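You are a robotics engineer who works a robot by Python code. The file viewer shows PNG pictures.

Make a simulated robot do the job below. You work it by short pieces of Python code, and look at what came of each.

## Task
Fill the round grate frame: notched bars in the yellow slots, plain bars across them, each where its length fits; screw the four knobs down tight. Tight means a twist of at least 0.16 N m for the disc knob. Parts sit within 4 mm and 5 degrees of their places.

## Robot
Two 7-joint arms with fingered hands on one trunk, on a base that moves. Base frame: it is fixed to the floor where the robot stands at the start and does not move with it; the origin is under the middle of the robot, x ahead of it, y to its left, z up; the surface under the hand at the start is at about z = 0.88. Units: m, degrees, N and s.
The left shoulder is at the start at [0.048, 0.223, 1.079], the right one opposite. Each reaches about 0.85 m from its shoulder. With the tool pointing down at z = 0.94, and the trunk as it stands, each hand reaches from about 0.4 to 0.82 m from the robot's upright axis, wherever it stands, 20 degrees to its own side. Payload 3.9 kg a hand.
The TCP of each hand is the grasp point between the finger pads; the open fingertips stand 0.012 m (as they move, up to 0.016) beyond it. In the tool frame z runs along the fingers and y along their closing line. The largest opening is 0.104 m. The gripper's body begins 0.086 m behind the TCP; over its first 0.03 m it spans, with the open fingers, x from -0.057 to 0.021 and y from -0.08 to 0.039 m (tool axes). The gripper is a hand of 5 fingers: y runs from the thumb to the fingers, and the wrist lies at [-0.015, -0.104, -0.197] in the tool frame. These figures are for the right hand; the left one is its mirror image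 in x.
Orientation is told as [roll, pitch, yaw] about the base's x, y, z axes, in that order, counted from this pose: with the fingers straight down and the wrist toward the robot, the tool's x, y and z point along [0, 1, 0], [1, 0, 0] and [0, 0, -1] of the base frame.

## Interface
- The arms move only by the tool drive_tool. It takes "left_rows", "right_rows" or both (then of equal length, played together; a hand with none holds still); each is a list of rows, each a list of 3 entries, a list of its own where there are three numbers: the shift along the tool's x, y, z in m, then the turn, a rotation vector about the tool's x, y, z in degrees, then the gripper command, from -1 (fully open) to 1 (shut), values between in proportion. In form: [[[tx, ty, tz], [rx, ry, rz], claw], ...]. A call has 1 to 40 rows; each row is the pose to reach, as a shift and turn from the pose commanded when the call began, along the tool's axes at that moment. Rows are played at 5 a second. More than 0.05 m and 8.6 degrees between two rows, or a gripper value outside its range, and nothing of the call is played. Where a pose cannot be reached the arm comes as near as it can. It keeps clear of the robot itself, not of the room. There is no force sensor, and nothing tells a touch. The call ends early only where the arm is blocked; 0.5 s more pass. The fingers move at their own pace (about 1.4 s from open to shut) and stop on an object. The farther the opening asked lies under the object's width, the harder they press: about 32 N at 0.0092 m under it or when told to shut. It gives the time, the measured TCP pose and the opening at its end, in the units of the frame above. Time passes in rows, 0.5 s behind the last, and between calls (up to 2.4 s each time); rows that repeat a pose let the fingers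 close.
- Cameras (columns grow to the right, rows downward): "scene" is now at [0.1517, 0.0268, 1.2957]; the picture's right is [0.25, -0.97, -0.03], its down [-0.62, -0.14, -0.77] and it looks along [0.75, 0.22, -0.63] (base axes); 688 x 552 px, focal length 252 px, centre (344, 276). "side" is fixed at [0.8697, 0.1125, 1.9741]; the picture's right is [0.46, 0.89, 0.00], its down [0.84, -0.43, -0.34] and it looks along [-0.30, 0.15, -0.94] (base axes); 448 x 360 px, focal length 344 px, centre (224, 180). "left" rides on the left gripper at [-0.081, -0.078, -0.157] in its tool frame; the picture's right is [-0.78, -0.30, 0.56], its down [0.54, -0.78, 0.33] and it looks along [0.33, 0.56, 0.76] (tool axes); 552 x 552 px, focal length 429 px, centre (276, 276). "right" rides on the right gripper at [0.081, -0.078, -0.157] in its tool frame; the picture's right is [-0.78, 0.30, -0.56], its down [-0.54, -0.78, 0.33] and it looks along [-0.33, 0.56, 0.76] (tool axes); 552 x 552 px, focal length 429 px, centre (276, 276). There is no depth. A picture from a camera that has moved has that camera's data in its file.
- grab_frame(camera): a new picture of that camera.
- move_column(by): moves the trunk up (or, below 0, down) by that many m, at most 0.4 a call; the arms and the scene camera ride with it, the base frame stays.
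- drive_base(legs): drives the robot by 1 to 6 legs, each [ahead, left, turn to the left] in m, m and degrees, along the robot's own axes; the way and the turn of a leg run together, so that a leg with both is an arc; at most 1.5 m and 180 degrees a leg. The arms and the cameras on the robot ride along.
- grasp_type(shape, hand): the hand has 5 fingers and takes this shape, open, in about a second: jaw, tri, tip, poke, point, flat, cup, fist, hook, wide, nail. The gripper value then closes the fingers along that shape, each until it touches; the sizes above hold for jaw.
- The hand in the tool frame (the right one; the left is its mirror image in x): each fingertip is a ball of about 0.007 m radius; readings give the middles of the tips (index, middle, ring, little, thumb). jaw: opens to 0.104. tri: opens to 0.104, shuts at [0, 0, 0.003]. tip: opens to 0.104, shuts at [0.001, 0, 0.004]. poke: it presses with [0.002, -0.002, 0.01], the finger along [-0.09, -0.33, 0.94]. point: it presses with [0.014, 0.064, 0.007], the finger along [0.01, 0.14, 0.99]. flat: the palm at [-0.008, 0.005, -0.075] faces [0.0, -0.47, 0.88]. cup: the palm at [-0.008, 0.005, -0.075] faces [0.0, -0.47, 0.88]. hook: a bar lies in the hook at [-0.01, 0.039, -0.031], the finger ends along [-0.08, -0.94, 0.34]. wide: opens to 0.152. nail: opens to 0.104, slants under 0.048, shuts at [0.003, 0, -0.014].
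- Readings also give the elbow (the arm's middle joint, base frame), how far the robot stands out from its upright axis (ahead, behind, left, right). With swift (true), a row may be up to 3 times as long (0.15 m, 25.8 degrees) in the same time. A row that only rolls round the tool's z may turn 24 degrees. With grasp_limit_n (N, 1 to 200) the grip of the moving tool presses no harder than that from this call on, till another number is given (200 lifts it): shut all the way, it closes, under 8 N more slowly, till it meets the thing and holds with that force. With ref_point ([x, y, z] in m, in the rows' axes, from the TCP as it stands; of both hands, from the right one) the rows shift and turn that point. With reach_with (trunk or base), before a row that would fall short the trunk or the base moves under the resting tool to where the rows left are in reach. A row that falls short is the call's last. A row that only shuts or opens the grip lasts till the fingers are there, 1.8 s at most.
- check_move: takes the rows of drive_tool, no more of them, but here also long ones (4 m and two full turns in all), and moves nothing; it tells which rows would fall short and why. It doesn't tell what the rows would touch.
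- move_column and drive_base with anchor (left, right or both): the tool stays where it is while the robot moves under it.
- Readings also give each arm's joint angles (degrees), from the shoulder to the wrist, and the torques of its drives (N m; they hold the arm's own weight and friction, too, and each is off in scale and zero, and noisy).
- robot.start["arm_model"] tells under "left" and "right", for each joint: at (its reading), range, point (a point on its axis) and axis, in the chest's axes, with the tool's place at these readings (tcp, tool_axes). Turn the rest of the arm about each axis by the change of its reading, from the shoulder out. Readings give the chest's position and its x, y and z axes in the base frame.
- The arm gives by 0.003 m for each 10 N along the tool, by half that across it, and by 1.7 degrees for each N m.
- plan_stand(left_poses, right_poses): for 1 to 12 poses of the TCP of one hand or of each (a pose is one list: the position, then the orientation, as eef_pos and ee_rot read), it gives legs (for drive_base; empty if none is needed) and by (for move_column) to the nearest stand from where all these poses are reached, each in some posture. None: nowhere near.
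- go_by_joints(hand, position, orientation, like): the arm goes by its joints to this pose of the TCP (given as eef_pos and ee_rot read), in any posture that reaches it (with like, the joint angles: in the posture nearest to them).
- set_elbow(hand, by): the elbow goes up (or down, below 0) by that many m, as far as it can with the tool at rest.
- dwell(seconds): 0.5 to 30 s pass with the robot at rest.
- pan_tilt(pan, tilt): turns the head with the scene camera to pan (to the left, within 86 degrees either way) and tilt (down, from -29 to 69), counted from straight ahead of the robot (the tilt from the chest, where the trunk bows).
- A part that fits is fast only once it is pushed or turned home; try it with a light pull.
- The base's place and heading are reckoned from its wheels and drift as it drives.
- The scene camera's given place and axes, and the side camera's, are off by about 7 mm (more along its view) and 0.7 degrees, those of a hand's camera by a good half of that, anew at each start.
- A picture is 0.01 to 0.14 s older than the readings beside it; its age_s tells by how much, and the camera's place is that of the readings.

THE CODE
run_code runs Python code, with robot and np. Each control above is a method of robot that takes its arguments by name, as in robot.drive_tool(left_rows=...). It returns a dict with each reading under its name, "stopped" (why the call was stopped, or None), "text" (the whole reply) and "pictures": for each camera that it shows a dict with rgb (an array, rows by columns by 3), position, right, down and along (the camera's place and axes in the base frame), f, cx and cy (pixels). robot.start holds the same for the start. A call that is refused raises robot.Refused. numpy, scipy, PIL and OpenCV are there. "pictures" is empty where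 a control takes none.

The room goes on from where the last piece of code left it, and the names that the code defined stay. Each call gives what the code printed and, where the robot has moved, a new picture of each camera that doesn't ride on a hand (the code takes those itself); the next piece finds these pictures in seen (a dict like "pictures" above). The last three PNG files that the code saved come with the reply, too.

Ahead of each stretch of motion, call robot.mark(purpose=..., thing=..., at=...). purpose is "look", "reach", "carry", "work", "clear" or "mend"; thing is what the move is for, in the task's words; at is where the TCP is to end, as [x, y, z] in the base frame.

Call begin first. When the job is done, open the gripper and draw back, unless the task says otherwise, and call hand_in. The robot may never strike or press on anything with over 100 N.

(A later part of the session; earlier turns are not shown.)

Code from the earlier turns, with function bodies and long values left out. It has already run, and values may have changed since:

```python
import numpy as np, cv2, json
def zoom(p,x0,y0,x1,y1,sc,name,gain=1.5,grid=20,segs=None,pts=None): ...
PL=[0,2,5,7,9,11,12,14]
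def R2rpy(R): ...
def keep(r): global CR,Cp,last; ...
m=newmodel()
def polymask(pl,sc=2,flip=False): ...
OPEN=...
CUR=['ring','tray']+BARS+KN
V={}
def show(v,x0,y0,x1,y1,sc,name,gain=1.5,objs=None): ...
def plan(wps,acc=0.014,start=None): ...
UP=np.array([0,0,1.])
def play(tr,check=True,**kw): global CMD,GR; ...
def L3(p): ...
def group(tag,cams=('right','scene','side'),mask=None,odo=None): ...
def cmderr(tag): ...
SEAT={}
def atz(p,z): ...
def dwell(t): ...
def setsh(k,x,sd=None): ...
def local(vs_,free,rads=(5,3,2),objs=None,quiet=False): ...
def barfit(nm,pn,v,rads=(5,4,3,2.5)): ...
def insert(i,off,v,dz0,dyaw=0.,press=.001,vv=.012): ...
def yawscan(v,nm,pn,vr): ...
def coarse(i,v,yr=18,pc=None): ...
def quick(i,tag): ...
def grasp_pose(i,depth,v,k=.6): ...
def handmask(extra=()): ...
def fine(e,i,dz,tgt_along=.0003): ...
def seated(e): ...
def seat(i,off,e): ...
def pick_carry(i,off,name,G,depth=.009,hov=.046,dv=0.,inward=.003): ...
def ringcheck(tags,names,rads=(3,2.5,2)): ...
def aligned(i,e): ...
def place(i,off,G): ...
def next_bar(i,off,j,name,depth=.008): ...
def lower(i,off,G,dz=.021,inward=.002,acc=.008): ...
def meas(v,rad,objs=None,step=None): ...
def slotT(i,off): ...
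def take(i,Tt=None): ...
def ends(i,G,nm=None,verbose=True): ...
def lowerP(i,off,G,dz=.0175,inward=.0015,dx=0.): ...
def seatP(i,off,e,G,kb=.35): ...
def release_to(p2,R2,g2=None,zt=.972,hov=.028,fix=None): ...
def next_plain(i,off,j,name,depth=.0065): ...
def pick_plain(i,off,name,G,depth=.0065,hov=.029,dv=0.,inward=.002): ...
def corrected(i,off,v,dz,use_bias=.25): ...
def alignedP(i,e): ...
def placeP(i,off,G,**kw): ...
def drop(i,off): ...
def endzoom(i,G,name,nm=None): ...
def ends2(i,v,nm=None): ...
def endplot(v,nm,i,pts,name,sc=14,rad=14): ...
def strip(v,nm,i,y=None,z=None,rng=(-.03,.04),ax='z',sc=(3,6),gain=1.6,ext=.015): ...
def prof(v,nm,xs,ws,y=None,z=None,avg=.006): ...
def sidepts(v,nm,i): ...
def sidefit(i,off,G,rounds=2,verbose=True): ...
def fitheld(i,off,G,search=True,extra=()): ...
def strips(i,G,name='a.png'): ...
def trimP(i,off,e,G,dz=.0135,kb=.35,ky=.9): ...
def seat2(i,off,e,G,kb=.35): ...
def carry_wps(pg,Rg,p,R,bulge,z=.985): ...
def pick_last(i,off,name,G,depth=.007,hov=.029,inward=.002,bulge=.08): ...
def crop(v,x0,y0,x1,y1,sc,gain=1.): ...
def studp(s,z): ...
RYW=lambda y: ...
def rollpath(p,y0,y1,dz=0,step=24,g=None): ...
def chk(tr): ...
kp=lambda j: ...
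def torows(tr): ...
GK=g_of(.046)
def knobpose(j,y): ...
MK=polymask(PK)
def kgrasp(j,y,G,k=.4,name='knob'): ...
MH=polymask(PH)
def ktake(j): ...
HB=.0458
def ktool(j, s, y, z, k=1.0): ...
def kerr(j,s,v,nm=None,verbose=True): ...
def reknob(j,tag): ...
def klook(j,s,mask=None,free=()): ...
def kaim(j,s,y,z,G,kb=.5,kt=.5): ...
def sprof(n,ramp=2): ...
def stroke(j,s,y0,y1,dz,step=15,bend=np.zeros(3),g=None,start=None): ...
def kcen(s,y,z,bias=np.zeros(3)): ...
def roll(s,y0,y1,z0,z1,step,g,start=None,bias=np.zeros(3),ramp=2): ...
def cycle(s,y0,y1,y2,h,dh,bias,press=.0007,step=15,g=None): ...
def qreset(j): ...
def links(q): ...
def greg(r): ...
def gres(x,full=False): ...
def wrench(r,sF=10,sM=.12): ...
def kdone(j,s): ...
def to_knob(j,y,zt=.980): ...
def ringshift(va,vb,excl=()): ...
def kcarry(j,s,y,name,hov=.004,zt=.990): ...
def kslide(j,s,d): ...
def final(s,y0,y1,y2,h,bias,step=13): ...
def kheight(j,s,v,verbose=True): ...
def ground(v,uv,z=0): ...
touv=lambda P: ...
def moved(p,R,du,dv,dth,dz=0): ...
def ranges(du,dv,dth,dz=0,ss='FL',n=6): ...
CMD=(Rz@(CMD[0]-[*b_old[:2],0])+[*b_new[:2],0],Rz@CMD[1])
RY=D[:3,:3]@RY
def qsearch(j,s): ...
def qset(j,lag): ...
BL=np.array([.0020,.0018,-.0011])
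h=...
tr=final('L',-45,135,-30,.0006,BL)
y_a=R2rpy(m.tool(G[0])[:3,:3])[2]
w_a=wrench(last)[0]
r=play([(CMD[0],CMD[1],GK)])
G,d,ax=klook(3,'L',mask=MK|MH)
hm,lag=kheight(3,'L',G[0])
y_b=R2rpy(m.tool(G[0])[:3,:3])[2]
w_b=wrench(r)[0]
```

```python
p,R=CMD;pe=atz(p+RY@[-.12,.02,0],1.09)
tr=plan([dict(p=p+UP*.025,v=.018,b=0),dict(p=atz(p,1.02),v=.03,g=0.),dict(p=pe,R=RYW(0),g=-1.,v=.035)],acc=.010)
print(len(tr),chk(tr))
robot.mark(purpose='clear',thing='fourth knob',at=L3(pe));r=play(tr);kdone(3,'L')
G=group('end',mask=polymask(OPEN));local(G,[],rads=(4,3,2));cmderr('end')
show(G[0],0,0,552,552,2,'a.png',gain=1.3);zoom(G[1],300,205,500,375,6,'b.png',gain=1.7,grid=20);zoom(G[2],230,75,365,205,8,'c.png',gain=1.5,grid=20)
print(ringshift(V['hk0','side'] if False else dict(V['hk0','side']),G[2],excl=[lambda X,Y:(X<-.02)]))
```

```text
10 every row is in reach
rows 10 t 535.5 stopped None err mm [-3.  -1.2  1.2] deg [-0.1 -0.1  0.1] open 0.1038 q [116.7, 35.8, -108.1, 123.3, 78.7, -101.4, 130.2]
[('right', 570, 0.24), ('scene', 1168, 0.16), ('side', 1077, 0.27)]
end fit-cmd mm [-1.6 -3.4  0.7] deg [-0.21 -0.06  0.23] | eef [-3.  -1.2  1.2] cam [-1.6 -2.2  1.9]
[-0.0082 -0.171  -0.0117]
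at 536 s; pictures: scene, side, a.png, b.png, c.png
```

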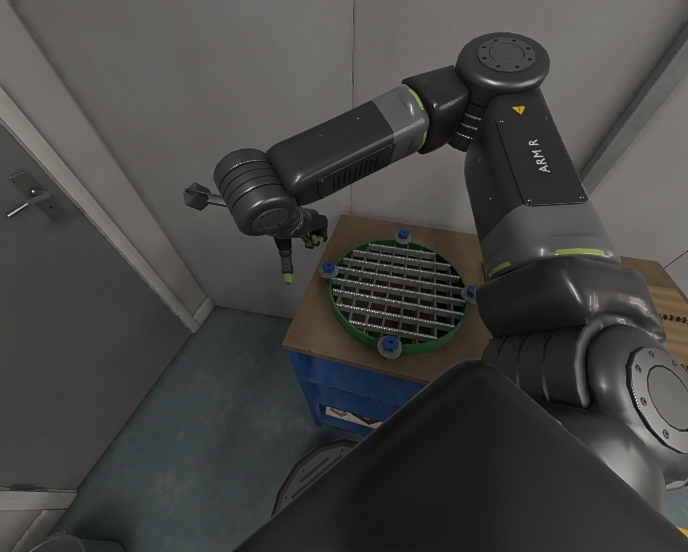

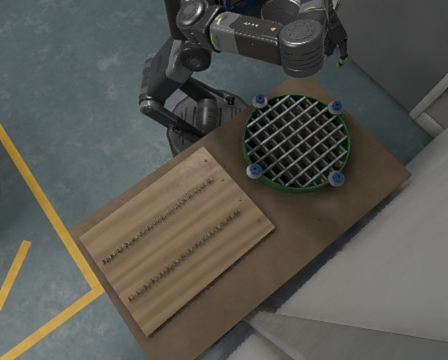

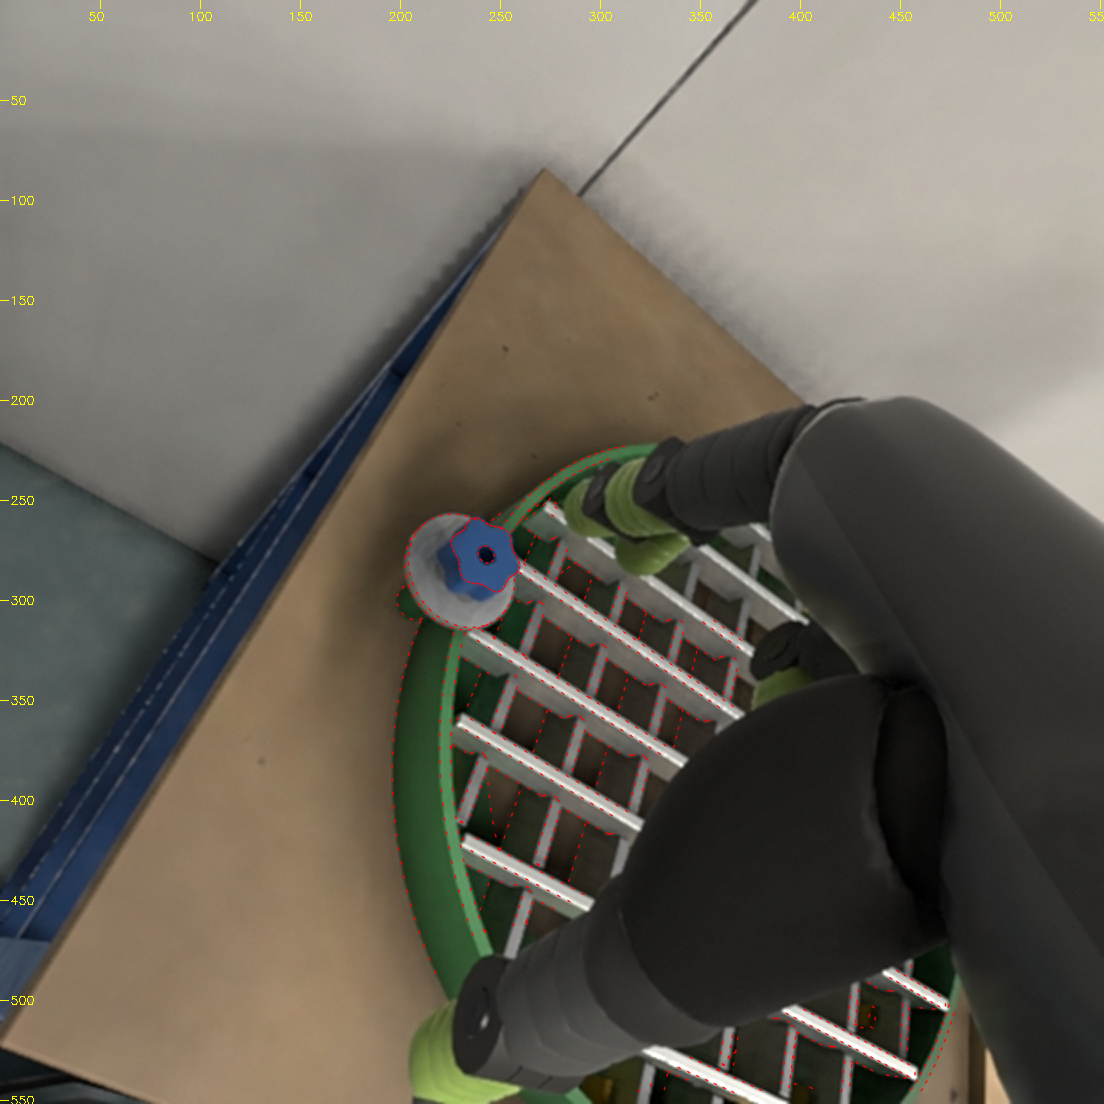

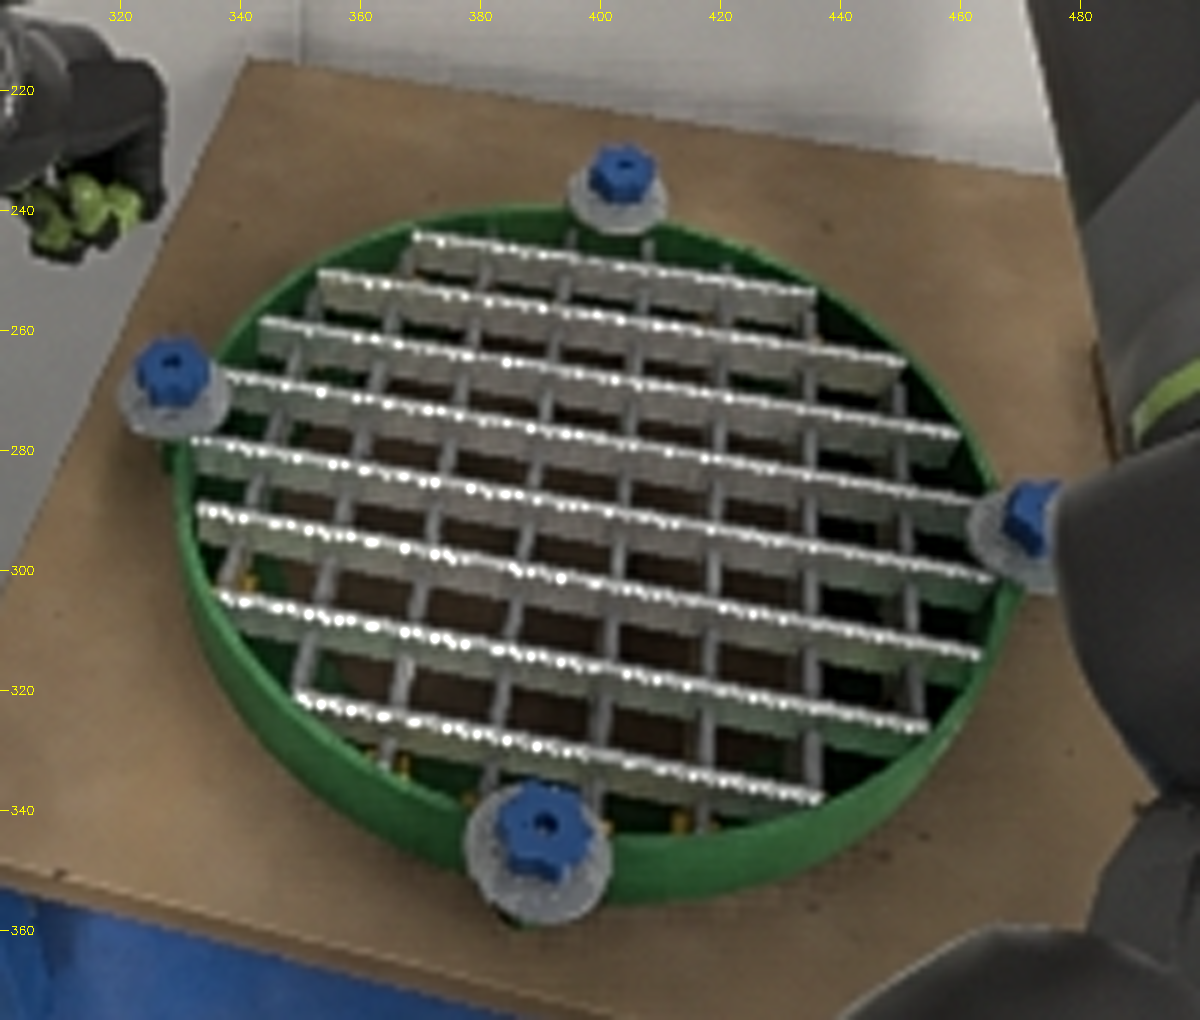

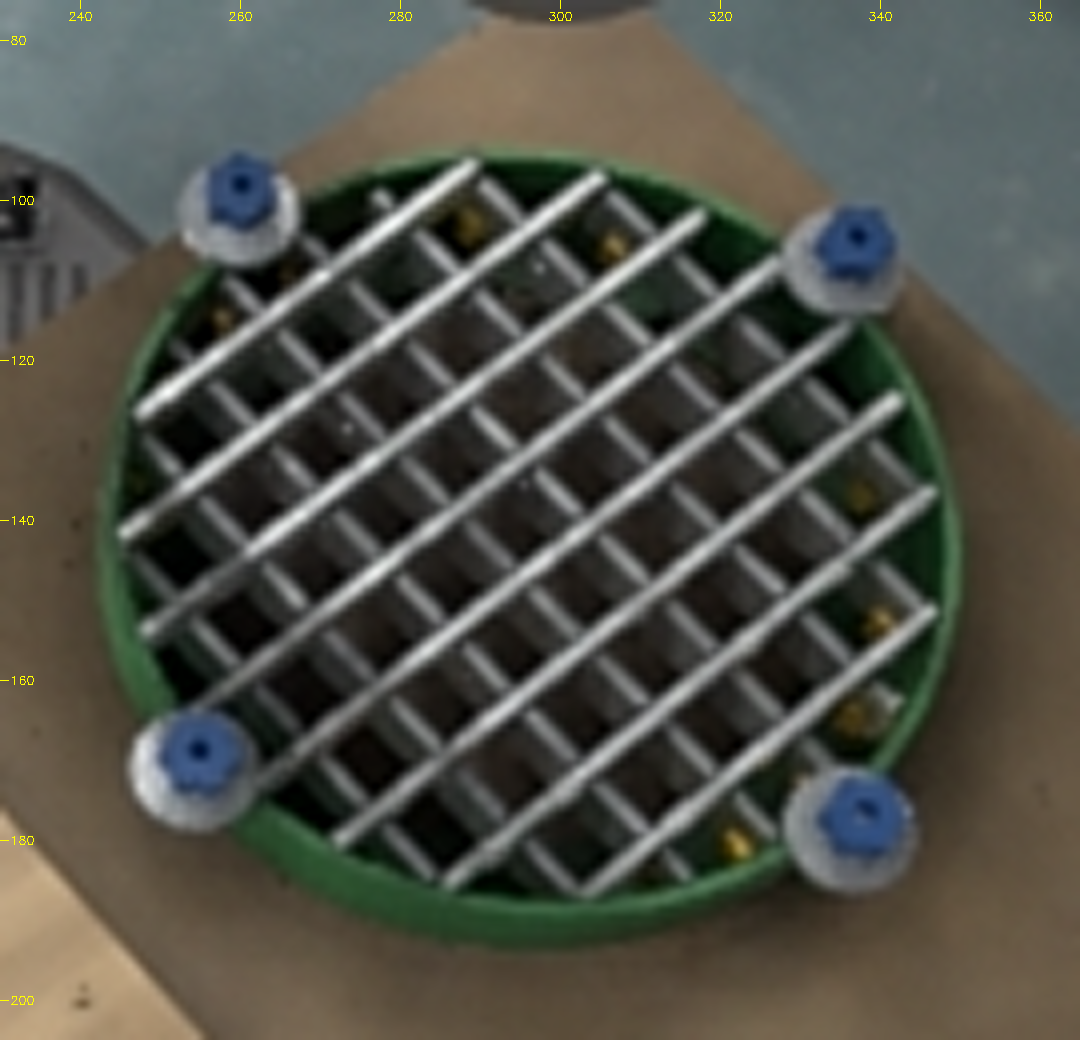

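```python
bars=[o for o in CUR if o[0]=='r' and o!='ring'];kn=[o for o in CUR if o[0]=='n']
for n in bars:m.sd[n][:]=[.002,.002,.002,3,1,1]
for n in kn:m.sd[n][:]=[.0003,.0003,.003,.5,.5,5]
local(G,bars+kn,rads=(3,2.5,2))
for n in bars:
    i=int(n[1:]);e=toe(np.linalg.inv(slotT(i,SEAT[i]))@m.pose(n));print(n,'plain' if i in PL else 'notched',SEAT[i],np.round(e*[1e3,1e3,1e3,1,1,1],1))
for n in kn:print(n,'height over boss mm',round((m.val[n][2]-HB)*1e3,1),'+-',round(m.err[n][2]*1e3,1))
```

```text
[('right', 571, 0.22), ('scene', 1177, 0.15), ('side', 1078, 0.24)]
r6 notched -0.14 [ 0.1  0.   0.7 -1.4  0.2  0.1]
r13 notched -0.1 [ 0.2  0.5  0.7 -0.3  0.  -0.2]
r8 notched 0.1 [-0.7  0.2  0.9 -0.7 -0.  -0. ]
r4 notched -0.06 [ 0.1  0.3  0.6 -0.7  0.  -0. ]
r3 notched 0.14 [ 0.5  0.7  0.8  0.4  0.2 -0.3]
r1 notched 0.06 [ 0.3  0.3  0.4  0.3 -0.2 -0.1]
r10 notched 0.02 [ 0.2 -0.7  0.8 -1.2 -0.  -0.1]
r15 notched -0.02 [ 0.6 -0.7  0.6 -2.1  0.1  0. ]
r7 plain 0.1 [-0.  -1.4  1.3 -1.3  0.1  0.1]
r12 plain 0.14 [-0.  -2.2  1.3 -0.2 -0.1 -0.1]
r14 plain 0.06 [ 2.5 -1.8  1.3 -0.4  0.1 -0.1]
r5 plain 0.02 [ 0.2 -0.3  1.2  0.9  0.2 -0.4]
r2 plain -0.02 [ 0.1 -0.9  1.   0.7  0.2  0. ]
r9 plain -0.06 [ 1.1  0.1  0.7  1.4 -0.1 -0.6]
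r0 plain -0.1 [ 0.2 -1.3  0.6  0.6 -0.1 -0.1]
r11 plain -0.14 [ 0.  -1.   0.4  0.7  0.1  0.4]
n0 height over boss mm -1.2 +- 1.0
n1 height over boss mm -0.4 +- 1.7
n2 height over boss mm 0.2 +- 0.9
n3 height over boss mm 1.2 +- 0.4
at 536 s; pictures: none, as the robot has not moved
```

Request:
hand_in()

```text
Handed in.
```

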